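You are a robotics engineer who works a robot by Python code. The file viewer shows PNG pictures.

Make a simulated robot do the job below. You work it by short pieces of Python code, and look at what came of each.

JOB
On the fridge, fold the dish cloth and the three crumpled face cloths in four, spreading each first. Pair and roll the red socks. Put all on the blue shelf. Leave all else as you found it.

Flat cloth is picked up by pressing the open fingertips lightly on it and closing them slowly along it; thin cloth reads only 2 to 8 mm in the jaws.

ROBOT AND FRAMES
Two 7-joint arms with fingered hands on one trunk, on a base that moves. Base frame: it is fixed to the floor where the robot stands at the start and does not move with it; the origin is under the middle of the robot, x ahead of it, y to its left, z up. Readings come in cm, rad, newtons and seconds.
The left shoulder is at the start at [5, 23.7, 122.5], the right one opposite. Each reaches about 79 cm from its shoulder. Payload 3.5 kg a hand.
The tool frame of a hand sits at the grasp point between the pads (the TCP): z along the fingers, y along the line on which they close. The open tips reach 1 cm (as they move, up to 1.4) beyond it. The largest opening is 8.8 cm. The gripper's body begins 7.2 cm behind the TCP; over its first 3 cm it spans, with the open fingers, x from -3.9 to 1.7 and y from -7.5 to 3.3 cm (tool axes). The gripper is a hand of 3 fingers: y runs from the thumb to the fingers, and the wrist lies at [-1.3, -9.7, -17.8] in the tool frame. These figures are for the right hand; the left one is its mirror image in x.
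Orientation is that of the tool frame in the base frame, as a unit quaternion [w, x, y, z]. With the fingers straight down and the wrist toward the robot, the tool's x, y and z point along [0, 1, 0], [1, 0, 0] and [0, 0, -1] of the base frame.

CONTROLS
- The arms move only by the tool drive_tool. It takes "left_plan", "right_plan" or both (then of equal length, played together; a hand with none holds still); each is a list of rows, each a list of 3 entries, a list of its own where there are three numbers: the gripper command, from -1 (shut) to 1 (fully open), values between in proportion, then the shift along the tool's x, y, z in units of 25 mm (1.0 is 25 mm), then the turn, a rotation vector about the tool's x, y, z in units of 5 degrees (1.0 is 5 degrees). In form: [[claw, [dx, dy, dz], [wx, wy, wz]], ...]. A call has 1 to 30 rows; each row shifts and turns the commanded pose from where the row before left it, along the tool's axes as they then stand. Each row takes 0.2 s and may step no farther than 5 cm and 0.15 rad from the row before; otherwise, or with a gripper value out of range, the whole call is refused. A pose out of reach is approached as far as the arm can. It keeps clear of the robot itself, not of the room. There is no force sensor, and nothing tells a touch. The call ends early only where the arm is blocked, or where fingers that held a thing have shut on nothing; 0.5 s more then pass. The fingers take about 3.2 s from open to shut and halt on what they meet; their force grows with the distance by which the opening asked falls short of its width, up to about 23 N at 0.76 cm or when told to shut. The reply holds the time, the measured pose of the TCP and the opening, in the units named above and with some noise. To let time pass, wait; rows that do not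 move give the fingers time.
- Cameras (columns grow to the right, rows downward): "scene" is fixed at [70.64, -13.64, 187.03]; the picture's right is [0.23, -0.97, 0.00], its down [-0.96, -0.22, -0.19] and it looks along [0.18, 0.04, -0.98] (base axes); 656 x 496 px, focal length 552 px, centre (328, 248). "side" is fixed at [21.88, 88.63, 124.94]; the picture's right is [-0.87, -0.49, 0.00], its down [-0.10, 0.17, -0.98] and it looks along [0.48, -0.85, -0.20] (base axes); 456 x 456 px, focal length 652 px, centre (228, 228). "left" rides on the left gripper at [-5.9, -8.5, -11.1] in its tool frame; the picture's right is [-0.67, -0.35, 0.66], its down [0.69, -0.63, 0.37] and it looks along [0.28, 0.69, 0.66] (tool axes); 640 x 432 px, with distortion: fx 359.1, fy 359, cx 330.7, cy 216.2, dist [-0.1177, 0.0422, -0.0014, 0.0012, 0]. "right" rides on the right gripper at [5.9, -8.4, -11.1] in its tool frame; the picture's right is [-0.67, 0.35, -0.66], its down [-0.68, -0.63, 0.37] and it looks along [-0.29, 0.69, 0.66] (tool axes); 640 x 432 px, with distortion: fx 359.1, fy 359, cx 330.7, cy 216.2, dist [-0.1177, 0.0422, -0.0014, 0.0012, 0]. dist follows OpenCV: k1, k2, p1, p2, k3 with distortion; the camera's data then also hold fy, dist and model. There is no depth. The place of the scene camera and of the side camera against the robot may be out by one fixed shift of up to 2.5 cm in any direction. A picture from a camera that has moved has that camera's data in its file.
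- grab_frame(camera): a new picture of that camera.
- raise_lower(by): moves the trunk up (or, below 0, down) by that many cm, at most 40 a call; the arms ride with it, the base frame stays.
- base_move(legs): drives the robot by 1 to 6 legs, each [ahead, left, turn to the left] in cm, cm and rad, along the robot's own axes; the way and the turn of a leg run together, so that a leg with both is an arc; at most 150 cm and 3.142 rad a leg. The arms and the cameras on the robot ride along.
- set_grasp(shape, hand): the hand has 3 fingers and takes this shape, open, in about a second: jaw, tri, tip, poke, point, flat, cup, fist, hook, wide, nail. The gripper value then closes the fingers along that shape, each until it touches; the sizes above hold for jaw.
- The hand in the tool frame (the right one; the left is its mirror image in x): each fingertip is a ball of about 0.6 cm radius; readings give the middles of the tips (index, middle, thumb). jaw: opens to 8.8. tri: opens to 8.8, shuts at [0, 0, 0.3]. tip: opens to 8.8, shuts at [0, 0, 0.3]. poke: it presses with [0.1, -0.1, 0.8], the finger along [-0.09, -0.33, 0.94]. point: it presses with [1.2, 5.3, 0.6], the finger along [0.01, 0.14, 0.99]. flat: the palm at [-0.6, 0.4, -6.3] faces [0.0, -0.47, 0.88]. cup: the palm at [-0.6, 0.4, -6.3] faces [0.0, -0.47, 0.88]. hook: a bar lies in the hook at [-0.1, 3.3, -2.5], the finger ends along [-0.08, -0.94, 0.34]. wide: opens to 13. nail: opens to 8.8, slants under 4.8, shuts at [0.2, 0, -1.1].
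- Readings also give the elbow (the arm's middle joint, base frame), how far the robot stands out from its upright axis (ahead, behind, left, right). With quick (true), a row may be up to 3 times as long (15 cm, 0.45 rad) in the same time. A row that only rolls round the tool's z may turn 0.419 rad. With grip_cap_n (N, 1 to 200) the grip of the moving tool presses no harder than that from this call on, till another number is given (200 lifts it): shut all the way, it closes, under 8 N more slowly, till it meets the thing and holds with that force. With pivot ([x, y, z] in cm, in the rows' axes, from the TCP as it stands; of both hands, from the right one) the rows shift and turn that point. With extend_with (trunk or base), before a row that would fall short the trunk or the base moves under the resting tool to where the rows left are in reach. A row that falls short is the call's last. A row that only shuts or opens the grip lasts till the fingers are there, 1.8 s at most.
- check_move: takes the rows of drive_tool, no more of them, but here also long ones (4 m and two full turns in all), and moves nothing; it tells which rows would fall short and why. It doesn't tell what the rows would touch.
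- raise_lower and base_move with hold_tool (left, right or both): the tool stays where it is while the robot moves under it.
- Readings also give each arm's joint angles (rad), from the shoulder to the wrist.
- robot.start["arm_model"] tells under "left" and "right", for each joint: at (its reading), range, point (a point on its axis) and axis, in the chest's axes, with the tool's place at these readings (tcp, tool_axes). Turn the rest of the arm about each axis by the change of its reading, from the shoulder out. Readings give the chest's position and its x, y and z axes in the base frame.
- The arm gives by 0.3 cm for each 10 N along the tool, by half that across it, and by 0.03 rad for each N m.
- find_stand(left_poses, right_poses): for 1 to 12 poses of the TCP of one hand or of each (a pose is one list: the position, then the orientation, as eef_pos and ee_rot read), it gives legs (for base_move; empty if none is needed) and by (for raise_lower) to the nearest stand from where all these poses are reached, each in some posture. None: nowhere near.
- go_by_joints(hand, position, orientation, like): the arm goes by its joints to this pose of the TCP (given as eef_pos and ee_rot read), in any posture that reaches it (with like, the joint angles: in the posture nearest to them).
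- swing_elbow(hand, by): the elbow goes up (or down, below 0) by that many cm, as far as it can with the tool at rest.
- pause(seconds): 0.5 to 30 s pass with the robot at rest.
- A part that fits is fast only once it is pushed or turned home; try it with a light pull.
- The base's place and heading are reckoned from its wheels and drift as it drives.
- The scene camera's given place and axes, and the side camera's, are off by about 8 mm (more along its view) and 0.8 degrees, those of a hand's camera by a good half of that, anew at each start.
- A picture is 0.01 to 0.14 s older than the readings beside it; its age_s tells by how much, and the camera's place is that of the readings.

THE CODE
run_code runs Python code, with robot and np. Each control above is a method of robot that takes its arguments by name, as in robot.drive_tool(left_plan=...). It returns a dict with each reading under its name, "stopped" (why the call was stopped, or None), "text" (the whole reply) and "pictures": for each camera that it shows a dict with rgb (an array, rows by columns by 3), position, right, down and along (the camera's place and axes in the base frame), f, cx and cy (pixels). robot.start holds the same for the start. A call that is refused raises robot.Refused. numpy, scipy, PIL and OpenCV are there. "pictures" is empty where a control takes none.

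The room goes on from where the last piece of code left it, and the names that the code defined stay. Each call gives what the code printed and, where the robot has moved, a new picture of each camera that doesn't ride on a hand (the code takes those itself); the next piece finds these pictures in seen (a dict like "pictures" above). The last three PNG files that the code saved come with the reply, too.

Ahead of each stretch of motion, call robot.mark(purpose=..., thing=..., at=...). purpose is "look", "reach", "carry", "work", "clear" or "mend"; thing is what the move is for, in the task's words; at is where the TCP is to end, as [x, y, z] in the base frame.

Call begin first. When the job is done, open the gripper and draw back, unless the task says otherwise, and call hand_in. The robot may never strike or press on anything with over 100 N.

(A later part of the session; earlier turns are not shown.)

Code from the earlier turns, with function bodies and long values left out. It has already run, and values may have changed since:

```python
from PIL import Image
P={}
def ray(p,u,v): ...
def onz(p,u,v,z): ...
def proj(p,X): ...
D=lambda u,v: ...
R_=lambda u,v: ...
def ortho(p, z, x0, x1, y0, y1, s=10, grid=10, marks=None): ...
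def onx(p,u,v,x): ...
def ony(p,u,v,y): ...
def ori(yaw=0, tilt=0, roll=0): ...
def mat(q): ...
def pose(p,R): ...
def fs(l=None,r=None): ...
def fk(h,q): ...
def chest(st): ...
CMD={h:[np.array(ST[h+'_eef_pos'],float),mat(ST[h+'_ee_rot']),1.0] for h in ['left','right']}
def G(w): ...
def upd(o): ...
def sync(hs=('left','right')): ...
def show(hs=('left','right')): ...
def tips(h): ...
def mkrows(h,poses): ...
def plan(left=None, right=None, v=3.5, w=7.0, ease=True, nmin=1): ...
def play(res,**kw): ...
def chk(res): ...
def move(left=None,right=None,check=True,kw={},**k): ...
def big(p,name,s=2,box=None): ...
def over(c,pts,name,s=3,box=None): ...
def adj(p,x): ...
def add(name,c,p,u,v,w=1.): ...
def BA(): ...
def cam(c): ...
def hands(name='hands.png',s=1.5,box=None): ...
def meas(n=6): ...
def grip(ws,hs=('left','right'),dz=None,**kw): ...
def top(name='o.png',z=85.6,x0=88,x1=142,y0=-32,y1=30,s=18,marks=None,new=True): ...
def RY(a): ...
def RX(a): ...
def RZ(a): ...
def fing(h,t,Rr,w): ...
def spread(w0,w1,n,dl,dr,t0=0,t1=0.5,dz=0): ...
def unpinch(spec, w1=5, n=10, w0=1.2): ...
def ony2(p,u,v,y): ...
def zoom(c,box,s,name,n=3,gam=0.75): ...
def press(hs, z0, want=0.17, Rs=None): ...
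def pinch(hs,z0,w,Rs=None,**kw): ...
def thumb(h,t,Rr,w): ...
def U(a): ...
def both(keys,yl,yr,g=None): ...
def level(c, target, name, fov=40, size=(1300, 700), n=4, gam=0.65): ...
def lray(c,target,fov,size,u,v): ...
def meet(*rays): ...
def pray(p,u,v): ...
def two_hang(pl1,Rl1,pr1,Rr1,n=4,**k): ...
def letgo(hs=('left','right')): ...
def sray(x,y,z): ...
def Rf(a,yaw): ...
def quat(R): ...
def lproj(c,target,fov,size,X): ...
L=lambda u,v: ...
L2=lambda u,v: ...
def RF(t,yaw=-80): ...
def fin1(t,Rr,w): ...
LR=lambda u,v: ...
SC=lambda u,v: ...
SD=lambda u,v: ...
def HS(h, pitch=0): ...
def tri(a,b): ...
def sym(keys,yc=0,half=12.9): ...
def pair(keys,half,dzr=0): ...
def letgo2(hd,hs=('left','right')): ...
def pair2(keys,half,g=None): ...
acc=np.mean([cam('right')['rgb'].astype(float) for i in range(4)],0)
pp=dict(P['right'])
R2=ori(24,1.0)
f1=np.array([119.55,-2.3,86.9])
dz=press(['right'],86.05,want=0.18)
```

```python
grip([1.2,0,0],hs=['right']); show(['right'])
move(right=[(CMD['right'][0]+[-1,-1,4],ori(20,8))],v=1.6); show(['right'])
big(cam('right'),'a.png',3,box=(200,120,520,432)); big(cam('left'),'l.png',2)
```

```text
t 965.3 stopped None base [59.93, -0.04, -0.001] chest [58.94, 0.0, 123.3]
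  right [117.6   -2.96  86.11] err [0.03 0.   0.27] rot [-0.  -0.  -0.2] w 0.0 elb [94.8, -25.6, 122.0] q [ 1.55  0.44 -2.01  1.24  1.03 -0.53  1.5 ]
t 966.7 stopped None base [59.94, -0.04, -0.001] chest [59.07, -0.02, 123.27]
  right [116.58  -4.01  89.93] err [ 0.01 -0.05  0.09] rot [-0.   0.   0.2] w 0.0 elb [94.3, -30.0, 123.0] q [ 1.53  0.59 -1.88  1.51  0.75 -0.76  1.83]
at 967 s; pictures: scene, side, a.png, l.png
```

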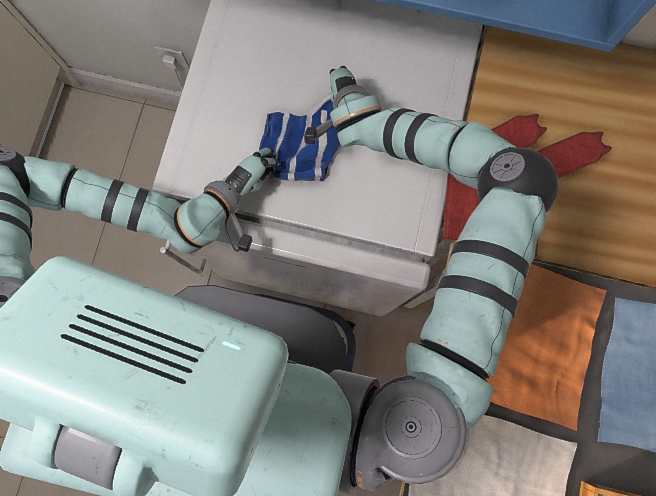

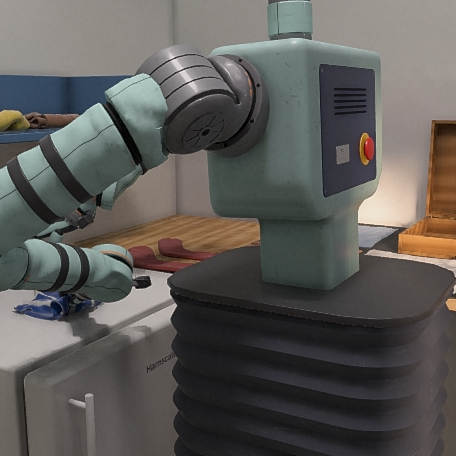

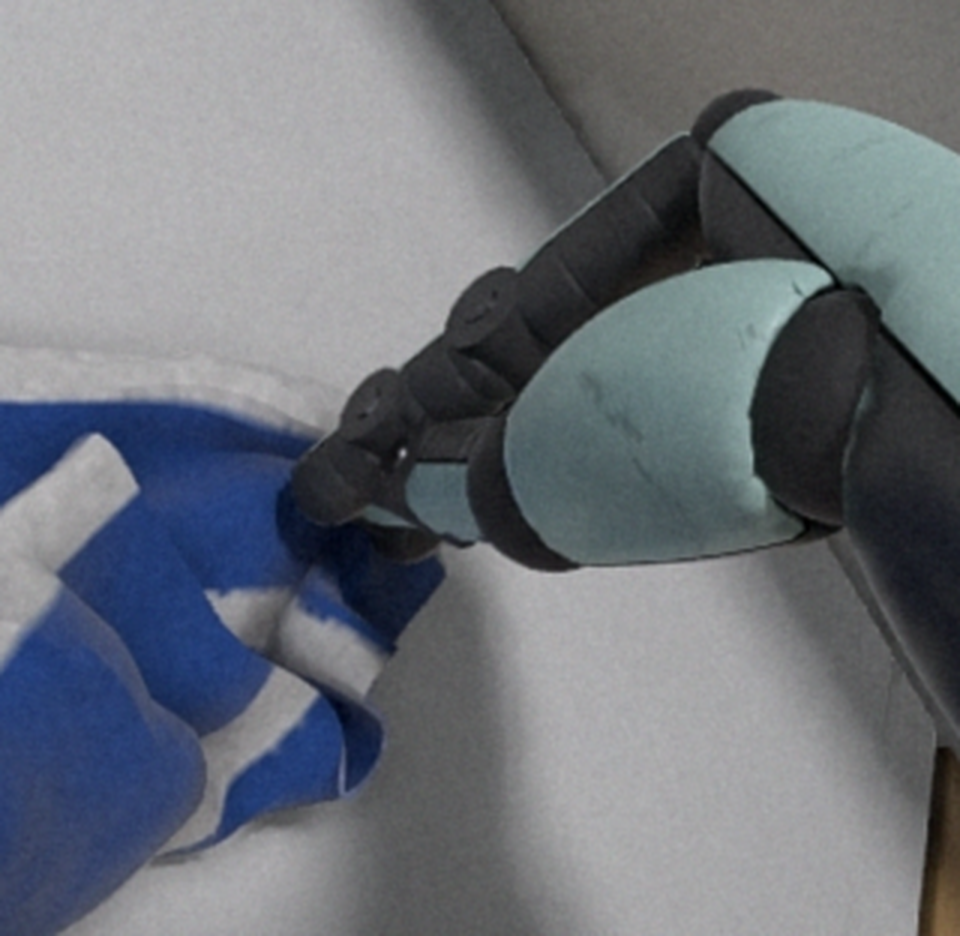

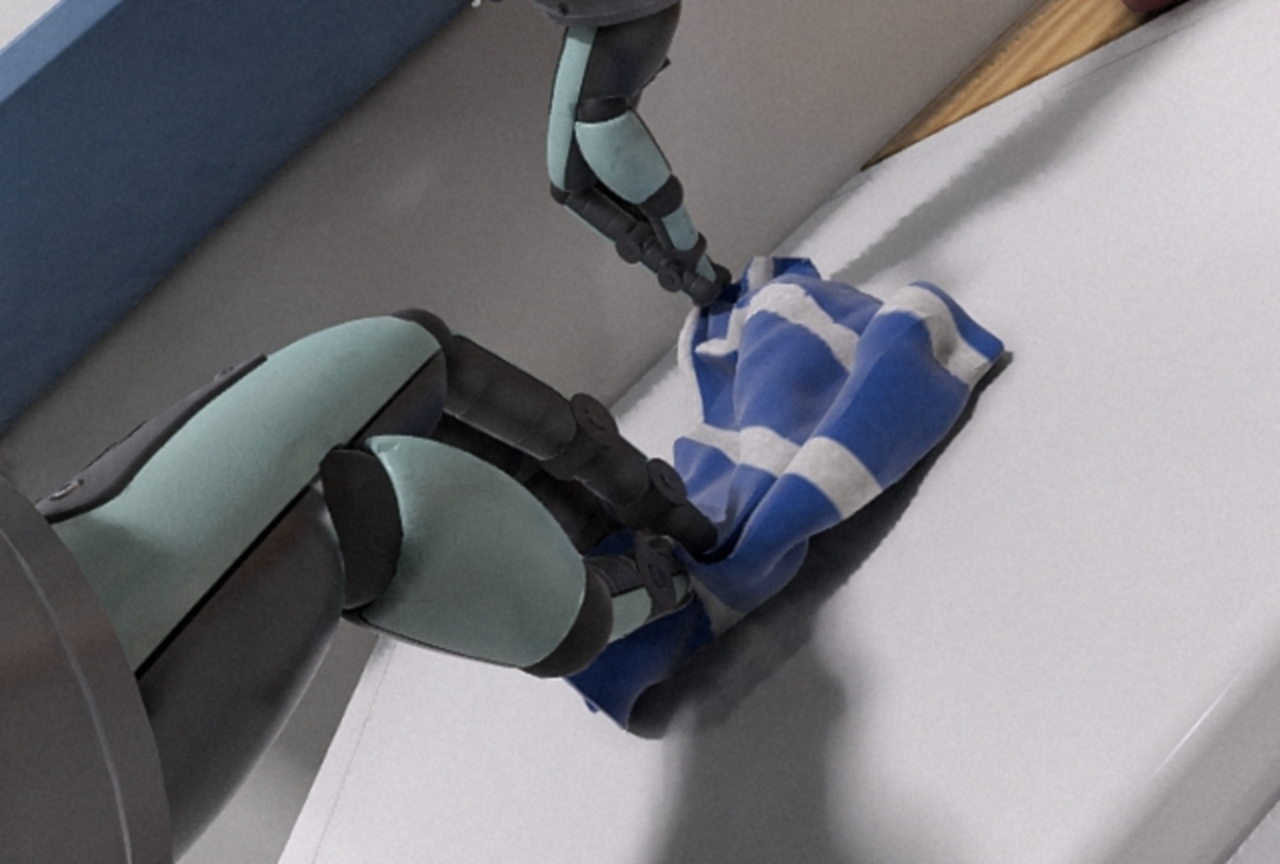

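```python
robot.mark(purpose='mend',thing='dish cloth',at=[112,-12,112])
ok=move(left=[((103,7,92),ori(-18,26,-4)),((106,9,102),ori(-16,18,0)),((109,10,111),ori(-14,14,0))],right=[((115,-8,97),ori(18,12)),((113,-11,106),ori(16,14)),((110,-12,114),ori(14,14))],v=2.2)
show(['left','right'])
hands('hands.png',1.2); zoom('side',(0,100,200,350),4,'s.png',n=1); top('o.png',z=88,x0=95,x1=135,y0=-25,y1=25,s=22)
```

```text
t 970.3 stopped None base [59.94, -0.04, -0.001] chest [59.06, -0.04, 123.29]
  left [109.01   9.96 111.07] err [ 0.01 -0.04  0.07] rot [-0.1 -0.3  0.2] w 0.18 elb [88.3, 42.1, 128.6] q [ 1.51  1.09 -1.3   2.19  1.18 -1.42  1.8 ]
  right [109.97 -11.99 114.01] err [-0.03  0.01  0.01] rot [ 0.  -0.1 -0.1] w 0.0 elb [85.1, -40.8, 139.5] q [ 2.04  1.16 -1.86  2.16  1.17 -1.02  1.83]
at 971 s; pictures: scene, side, hands.png, s.png, o.png
```

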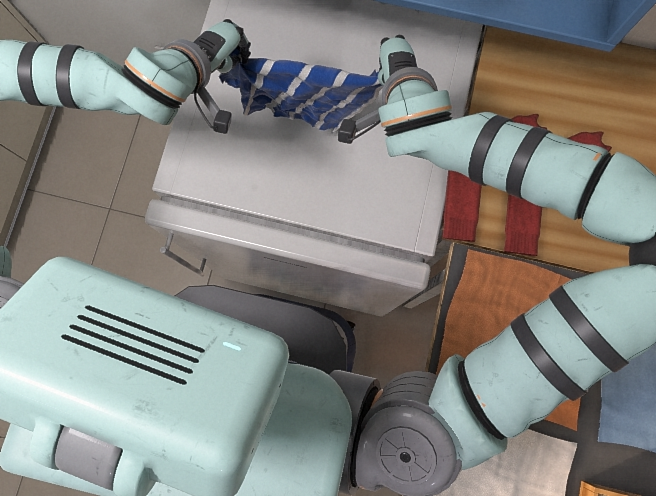

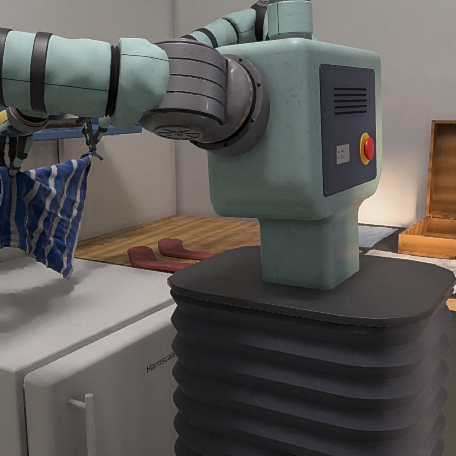

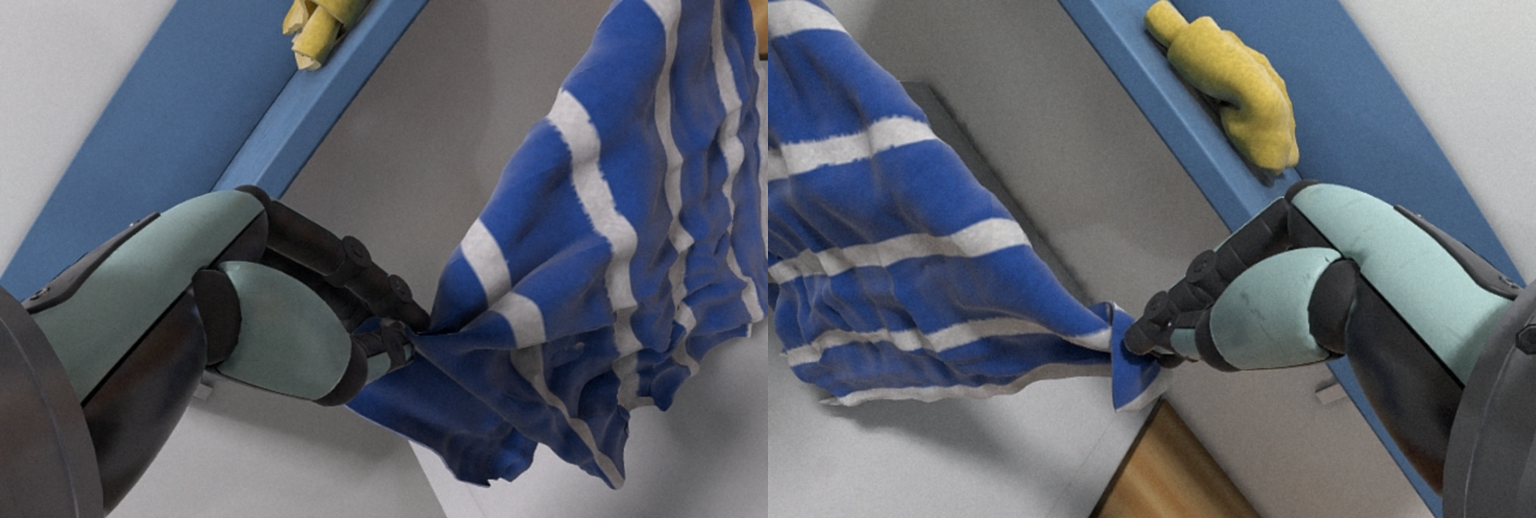

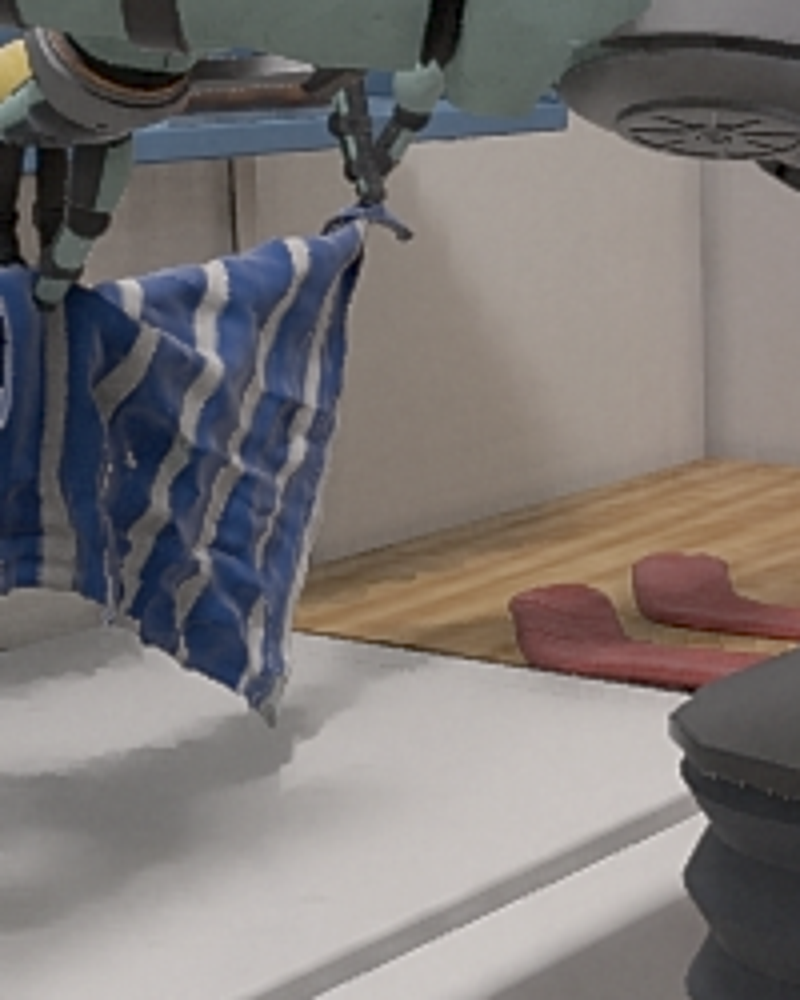

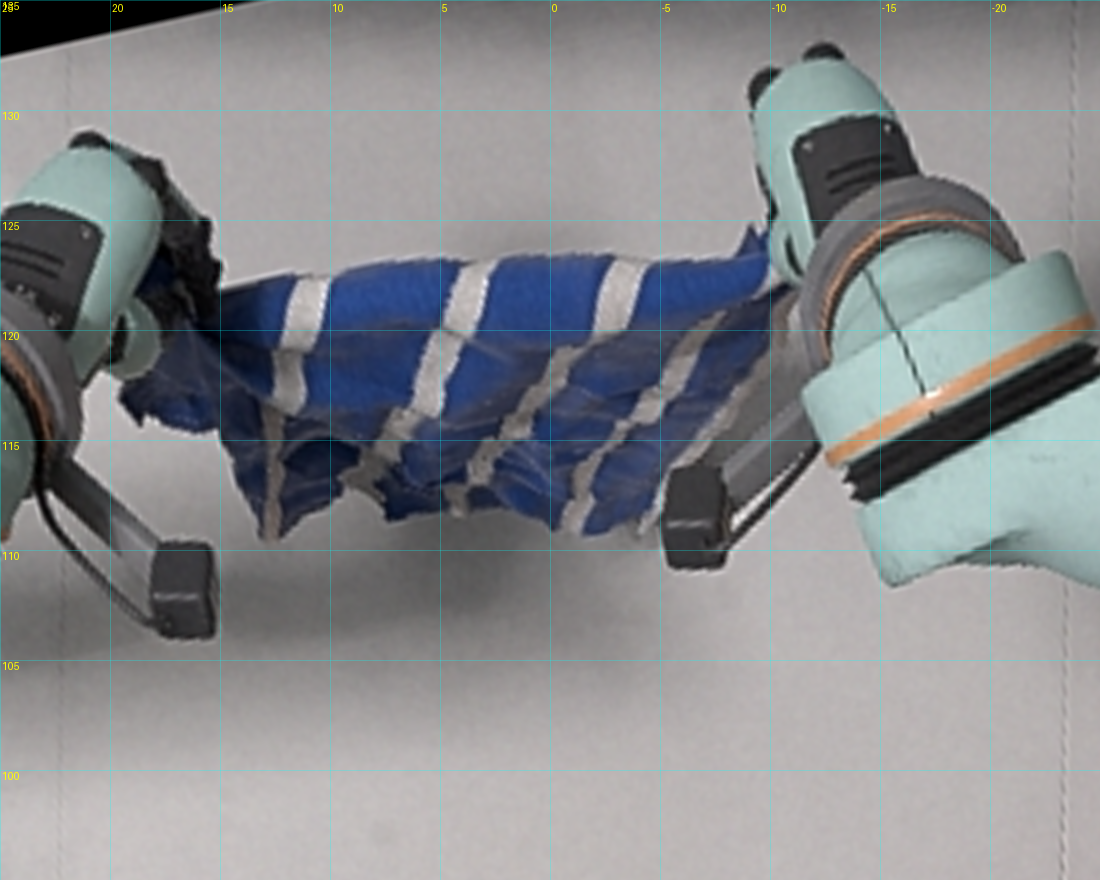

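```python
robot.mark(purpose='mend',thing='dish cloth',at=[99,-12,89])
kl=[((114.5,10,104),ori(-14,16)),((113.5,10,99.5),ori(-14,18)),((108.5,10,95),ori(-14,20)),((103,10,90.5),ori(-14,22)),((100.5,10,88),ori(-14,24))]
kr=[((114.5,-10,114),ori(14,14)),((113.5,-9.5,110),ori(14,14)),((108,-9.5,104.5),ori(14,16)),((101,-10.5,97),ori(14,18)),((96.5,-11.5,89.5),ori(20,18))]
move(left=kl,right=kr,v=2.2); show(['left','right'])
hands('hands.png',1.2); top('o.png',z=85.7,x0=90,x1=130,y0=-22,y1=25,s=24)
```

```text
t 976.2 stopped None base [59.94, -0.04, -0.001] chest [58.98, -0.06, 123.33]
  left [100.61   9.96  88.02] err [ 0.11 -0.04  0.02] rot [-0.2 -0.   0. ] w 0.18 elb [82.9, 42.5, 108.9] q [ 0.8   0.87 -1.49  2.17  0.1  -1.48  2.09]
  right [ 96.47 -11.51  89.53] err [-0.03 -0.01  0.03] rot [-0.  -0.  -0.1] w 0.0 elb [89.6, -40.2, 120.1] q [ 1.33  0.9  -2.06  2.33  0.23 -1.54  2.5 ]
at 976 s; pictures: scene, side, hands.png, o.png
```

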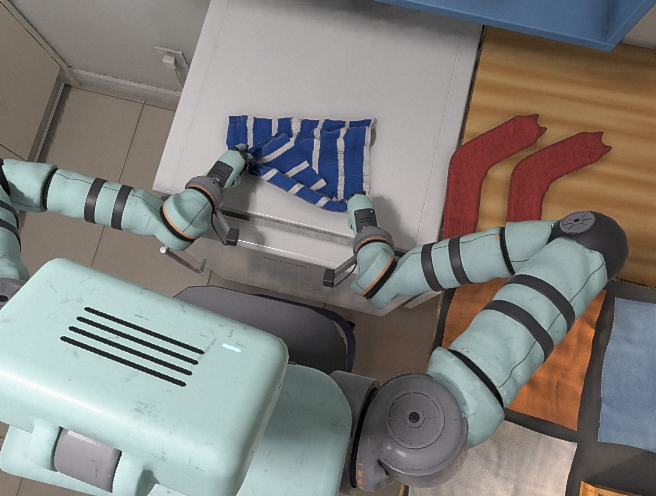

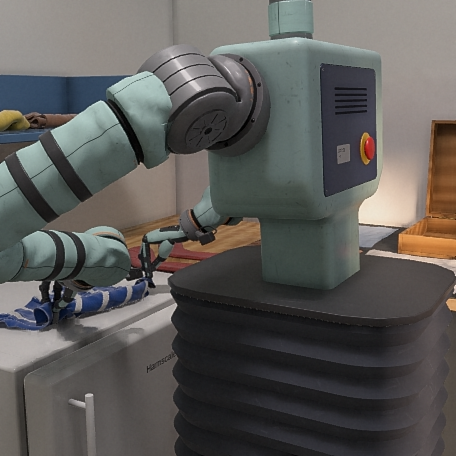

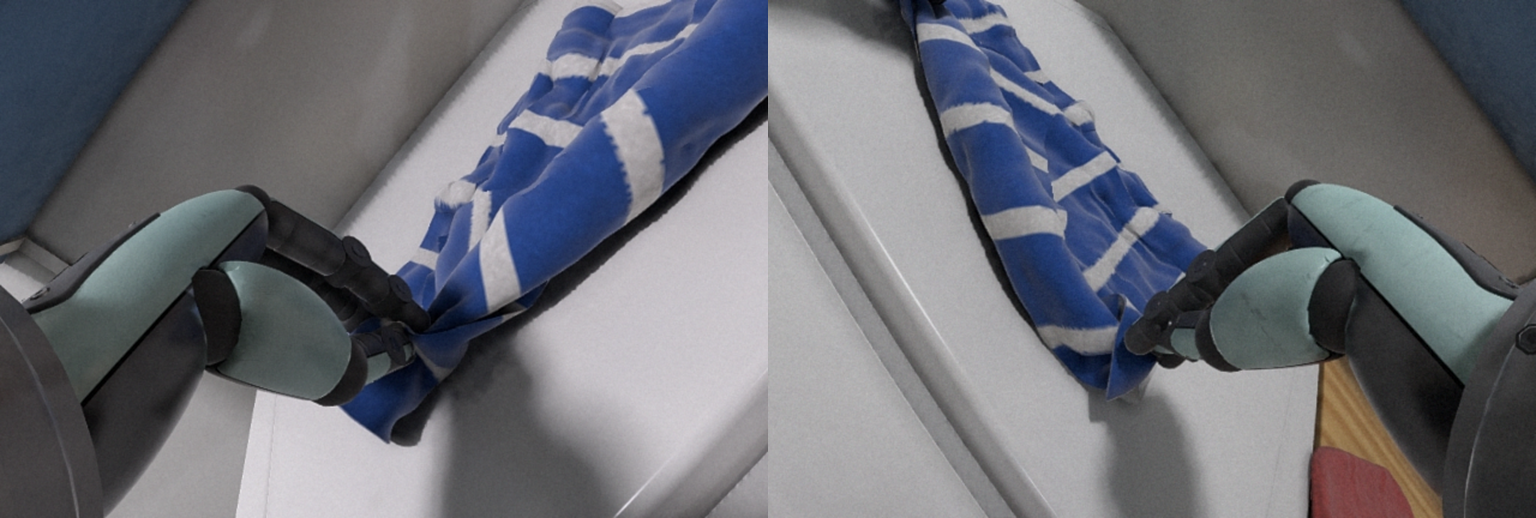

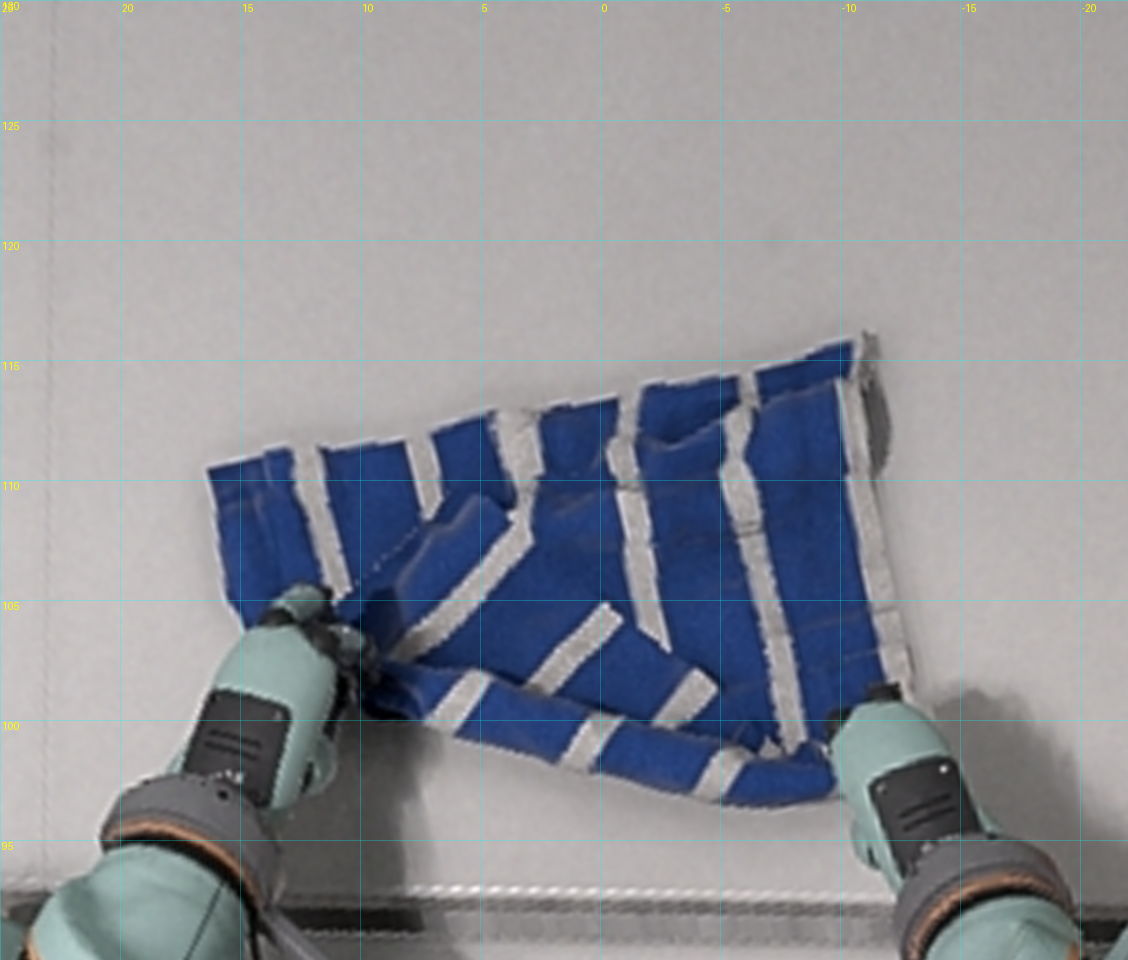

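```python
robot.mark(purpose='reach',thing='dish cloth',at=[112.3,-9.6,86.1])
res={}
for h in ['left','right']:
    p,Rr_,g=CMD[h]
    res[h]=[(p+[0,0,0],Rr_,G(w)) for w in (1.0,1.8,2.6,3.2)]+[(p+[-0.6,0,0.8],Rr_,G(3.4)),(p+[-0.8,0,2.2],Rr_,G(3.4))]
play(res)
Rl=ori(8,1.5); Rr=ori(11,1.5)
move(left=[((102,12,93),ori(-5,12),G(3.4)),((107.2,13.4,90),Rl)],right=[((102,-11,94),ori(15,10),G(3.4)),((112,-9.6,90),Rr)],v=3)
show(['left','right'])
a=ortho(cam('left'),85.5,100,120,4,22,40,grid=2); b=ortho(cam('right'),85.5,100,120,-18,0,40,grid=2)
Image.fromarray(np.hstack([np.array(a),np.array(b)])).save('o2.png'); hands('hands.png',1.2)
```

```text
t 982.1 stopped None base [59.94, -0.04, -0.001] chest [59.07, -0.05, 123.23]
  left [107.26  13.4   90.08] err [0.06 0.   0.08] rot [ 0.1 -0.3  0.2] w 3.12 elb [87.3, 39.9, 112.3] q [ 0.98  0.82 -1.25  1.96  0.95 -1.7   2.08]
  right [112.06  -9.58  90.07] err [0.06 0.02 0.07] rot [0.2 0.1 0. ] w 3.3 elb [93.5, -32.8, 126.6] q [ 1.63  0.72 -2.    1.73  0.87 -0.89  2.02]
at 982 s; pictures: scene, side, o2.png, hands.png
```

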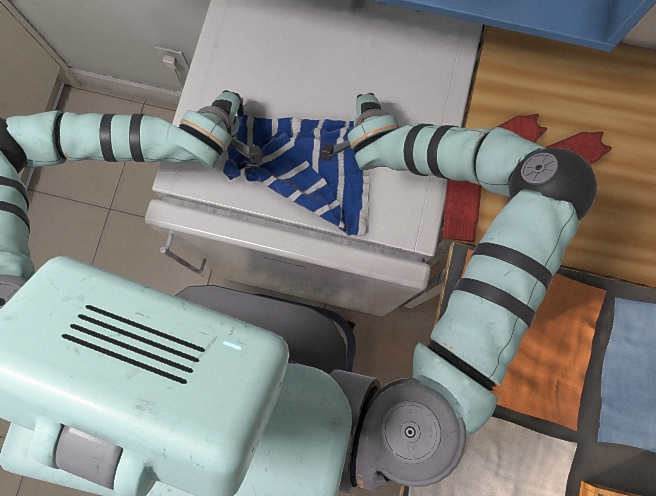

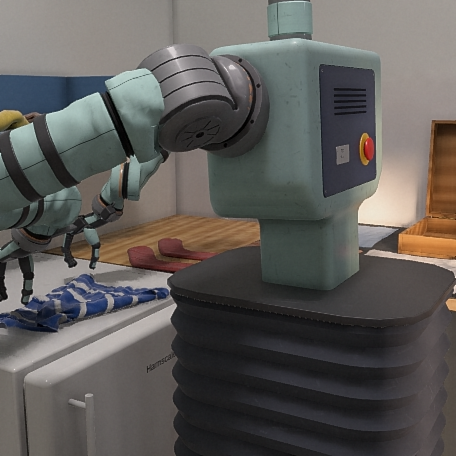

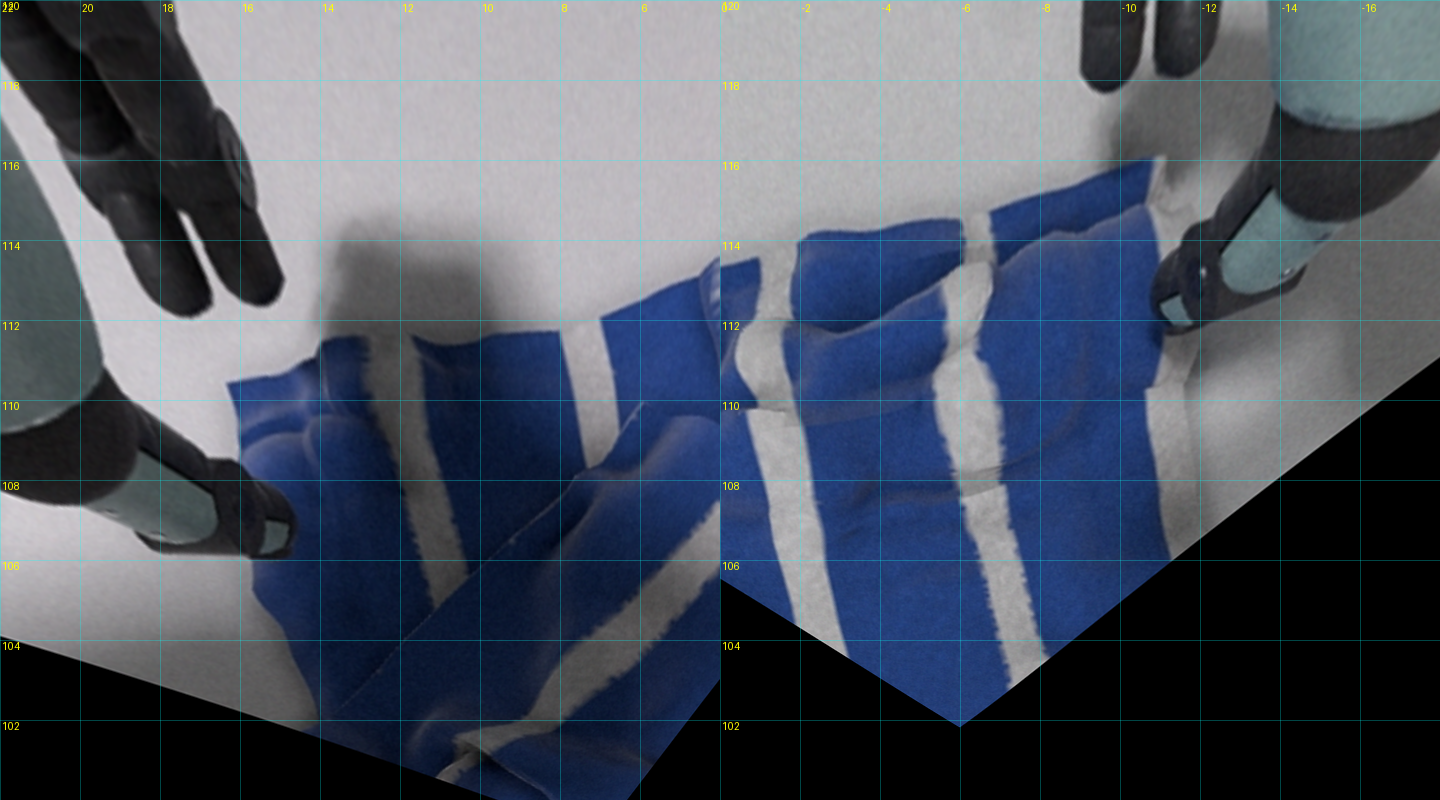

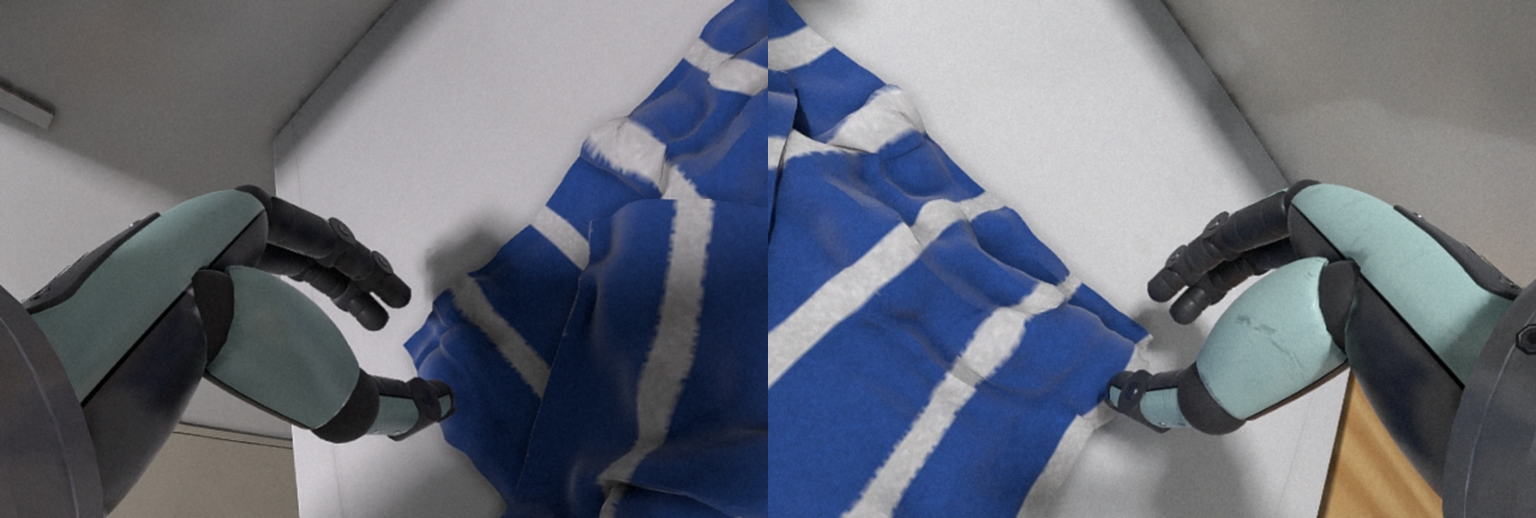

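```python
move(left=[fing('left',(109.45,14.4,86.9),Rl,3.4)],right=[fing('right',(114.6,-9.7,86.9),Rr,3.4)],v=1.5,nmin=5)
dz=press(['left','right'],86.1)
grip([3.0,2.6,2.2,1.8],dz=dz); show(['left','right'])
hands('hands.png',2.0,box=(120,100,520,432))
```

```text
press {'left': (86.23, np.float64(0.13)), 'right': (86.1, np.float64(0.0))}
  press {'left': (86.21, np.float64(0.11)), 'right': (86.04, np.float64(0.14))}
  tips left [[109.71, 13.71, 85.85], [109.53, 15.17, 85.91], [104.95, 13.5, 85.96]]
  tips right [[114.46, -8.98, 85.67], [114.68, -10.31, 85.71], [109.99, -10.35, 85.78]]
t 987.0 stopped None base [59.94, -0.04, -0.001] chest [59.08, -0.03, 123.33]
  left [107.34  13.86  86.17] err [ 0.17 -0.02  0.03] rot [ 0.1 -0.3  0.2] w 1.5 elb [86.4, 39.6, 110.5] q [ 0.92  0.79 -1.28  1.88  0.83 -1.59  2.05]
  right [112.31  -9.91  85.91] err [0.03 0.04 0.03] rot [0.2 0.1 0. ] w 1.46 elb [93.7, -32.2, 123.3] q [ 1.53  0.66 -2.01  1.64  0.77 -0.85  2.05]
at 987 s; pictures: scene, side, hands.png
```

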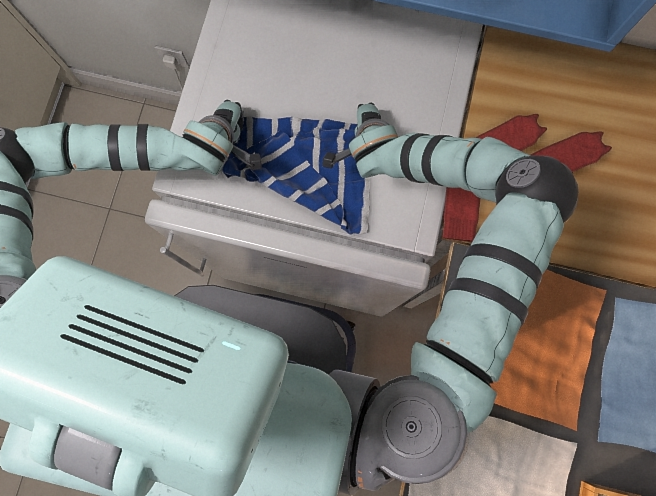

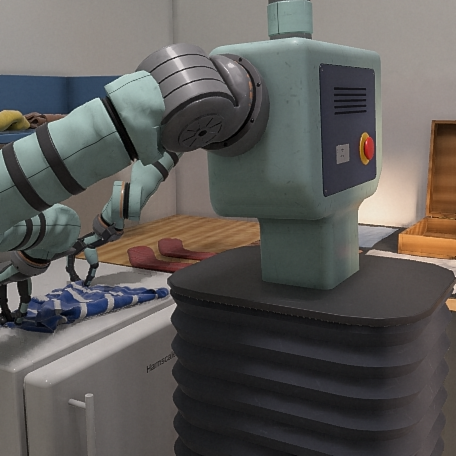

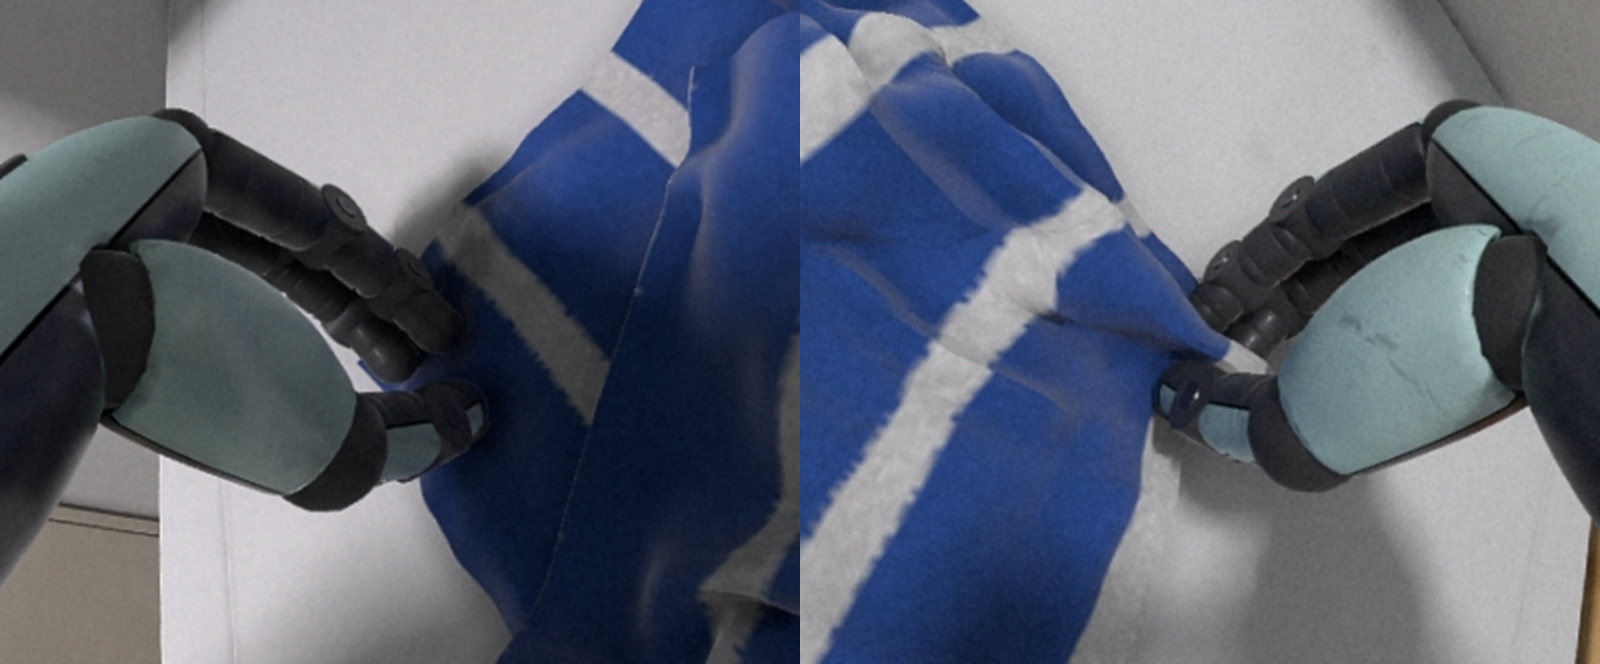

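```python
pl=CMD['left'][0].copy(); pr=CMD['right'][0].copy()
Rl=ori(8,3)
res={'left':[(pl+[0,0,0.5],Rl,G(1.8)),(pl+[0,0,1.2],Rl,G(2.6))]+[(pl+[0,0,1.6],Rl,G(w)) for w in (3.4,4.0,4.0,4.0)],'right':[(pr,Rr,G(w)) for w in (1.4,1.0,0,0,0,0)]}
play(res); show(['left','right']); print(tips('left').round(2))
ortho(cam('left'),85.5,100,116,6,22,50,grid=2).save('o2.png'); big(P['left'],'l.png',3,box=(150,120,450,400))
```

```text
t 989.1 stopped None base [59.94, -0.04, -0.001] chest [59.06, -0.02, 123.33]
  left [107.31  13.86  87.77] err [ 0.14 -0.02  0.03] rot [-0.3 -0.3  0.1] w 3.68 elb [86.3, 40.0, 110.9] q [ 0.92  0.81 -1.26  1.93  0.83 -1.64  2.07]
  right [112.3   -9.89  85.94] err [0.02 0.06 0.06] rot [0.2 0.1 0. ] w 0.4 elb [93.7, -32.2, 123.4] q [ 1.53  0.66 -2.01  1.64  0.77 -0.85  2.05]
[[109.99  13.66  87.51]
 [109.76  15.1   87.57]
 [104.65  13.46  87.31]]
at 989 s; pictures: scene, side, o2.png, l.png
```

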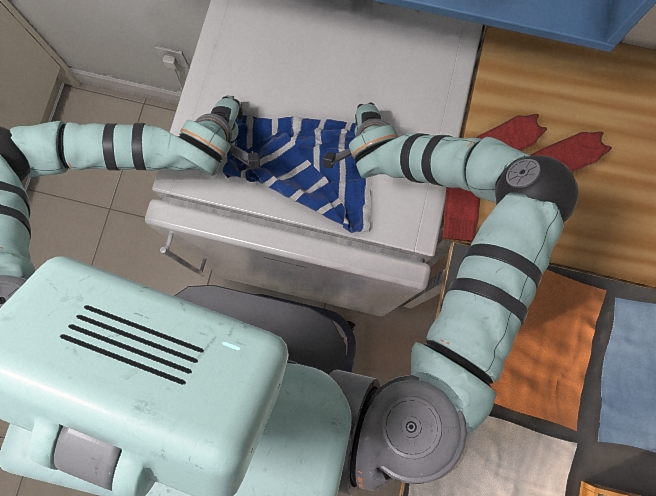

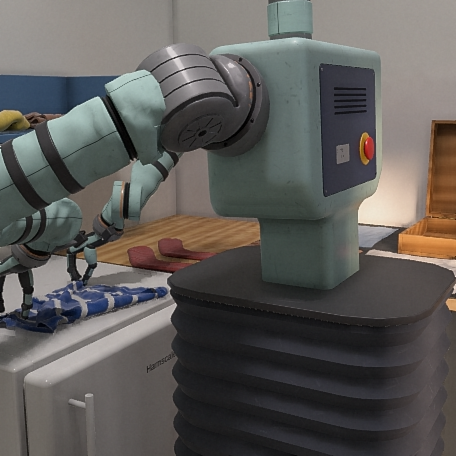

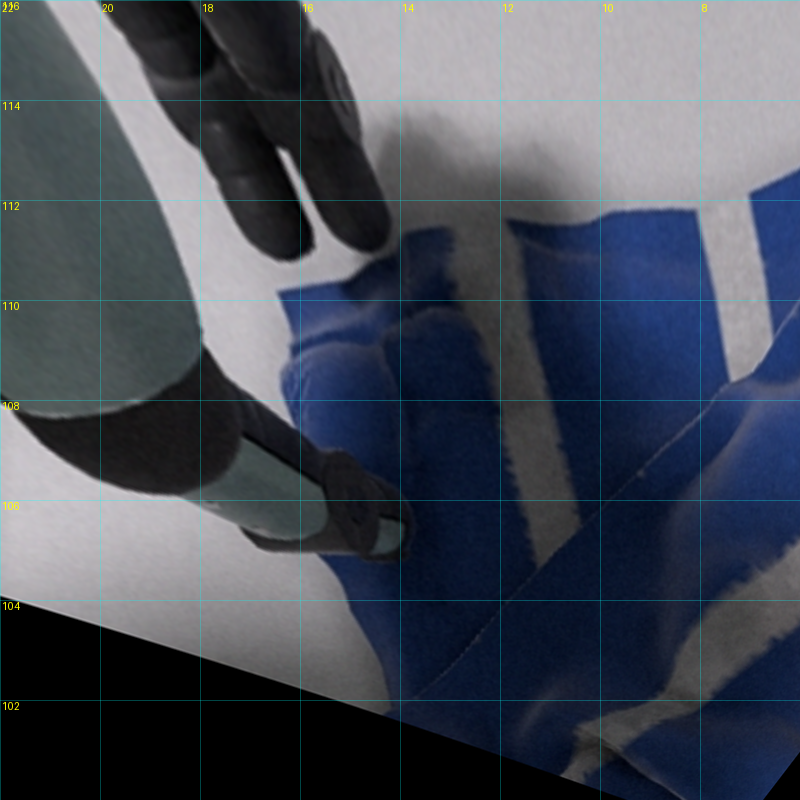

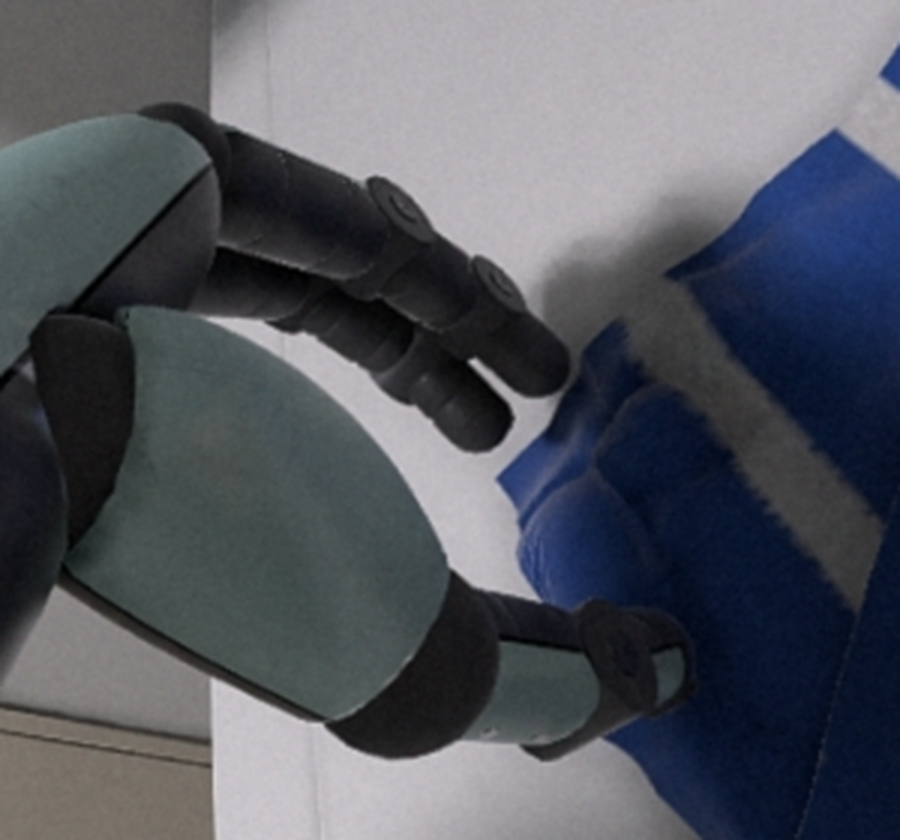

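```python
Rl=ori(8,1.8)
move(left=[((106.9,13.9,86.7),Rl,G(4.0))],v=1,nmin=3)
dz=press(['left'],86.0,want=0.25)
grip([3.4,3.0,2.6,2.2,1.8],hs=['left'],dz=dz); show(['left'])
big(cam('left'),'l.png',3,box=(150,120,450,400))
```

```text
press {'left': (86.23, np.float64(0.23))}
  tips left [[109.73, 13.71, 85.92], [109.49, 15.14, 85.99], [104.48, 13.57, 85.86]]
t 992.9 stopped None base [59.94, -0.04, -0.001] chest [59.05, -0.02, 123.31]
  left [107.05  13.91  86.04] err [0.15 0.01 0.05] rot [-0.1 -0.3  0.2] w 1.6 elb [86.3, 39.79, 110.5] q [ 0.92  0.79 -1.29  1.89  0.81 -1.59  2.06]
at 993 s; pictures: scene, side, l.png
```

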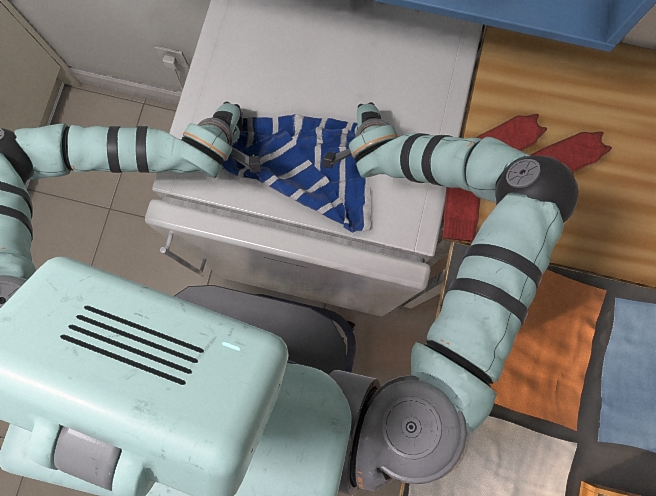

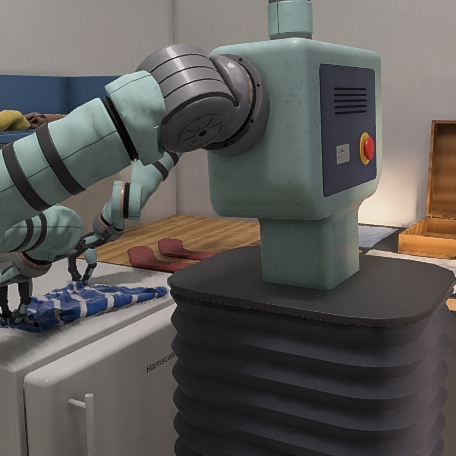

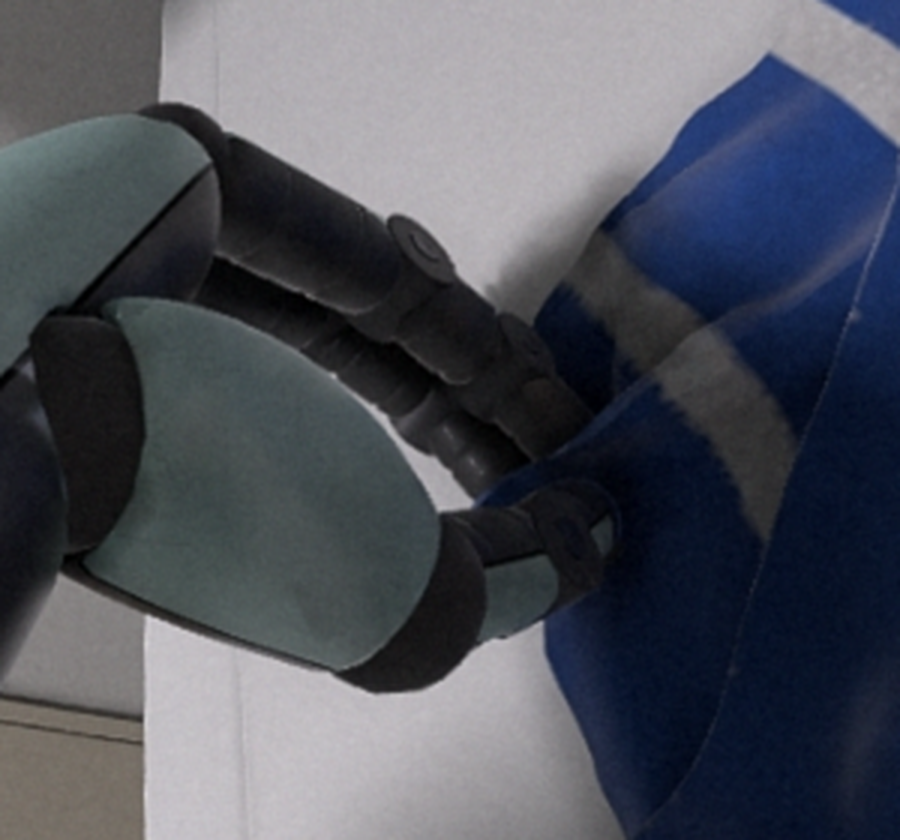

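```python
grip([1.3,0,0],hs=['left']); show(['left'])
robot.mark(purpose='work',thing='dish cloth',at=[100,-12,113])
k=[(109,2,90,11.5,5,-3,0),(105.5,1.5,100,8,10,-10,5),(101.5,0.5,109,3,10,-18,16),(99,0,113.5,0,8,-22,22)]
move(**pair(k,12.2),v=2.6); show(['left','right'])
hands('hands.png',1.2); zoom('side',(0,100,200,350),4,'s.png',n=1)
```

```text
t 994.5 stopped None base [59.94, -0.04, -0.001] chest [59.05, -0.01, 123.31]
  left [107.04  13.91  86.03] err [0.14 0.01 0.04] rot [-0.1 -0.3  0.2] w 0.68 elb [86.3, 39.79, 110.5] q [ 0.92  0.79 -1.29  1.89  0.81 -1.59  2.06]
t 997.9 stopped None base [59.94, -0.04, -0.001] chest [58.95, -0.05, 123.38]
  left [ 99.04  12.21 113.53] err [0.04 0.01 0.03] rot [-0.3 -0.5  0.2] w 0.12 elb [84.5, 46.3, 126.8] q [ 1.31  1.23 -0.92  2.48  1.51 -1.61  1.71]
  right [ 98.99 -12.2  113.53] err [-0.01  0.    0.03] rot [ 0.1  0.1 -0. ] w 0.12 elb [80.9, -43.1, 141.8] q [ 2.2   1.3  -1.95  2.48  1.25 -1.01  1.81]
at 999 s; pictures: scene, side, hands.png, s.png
```

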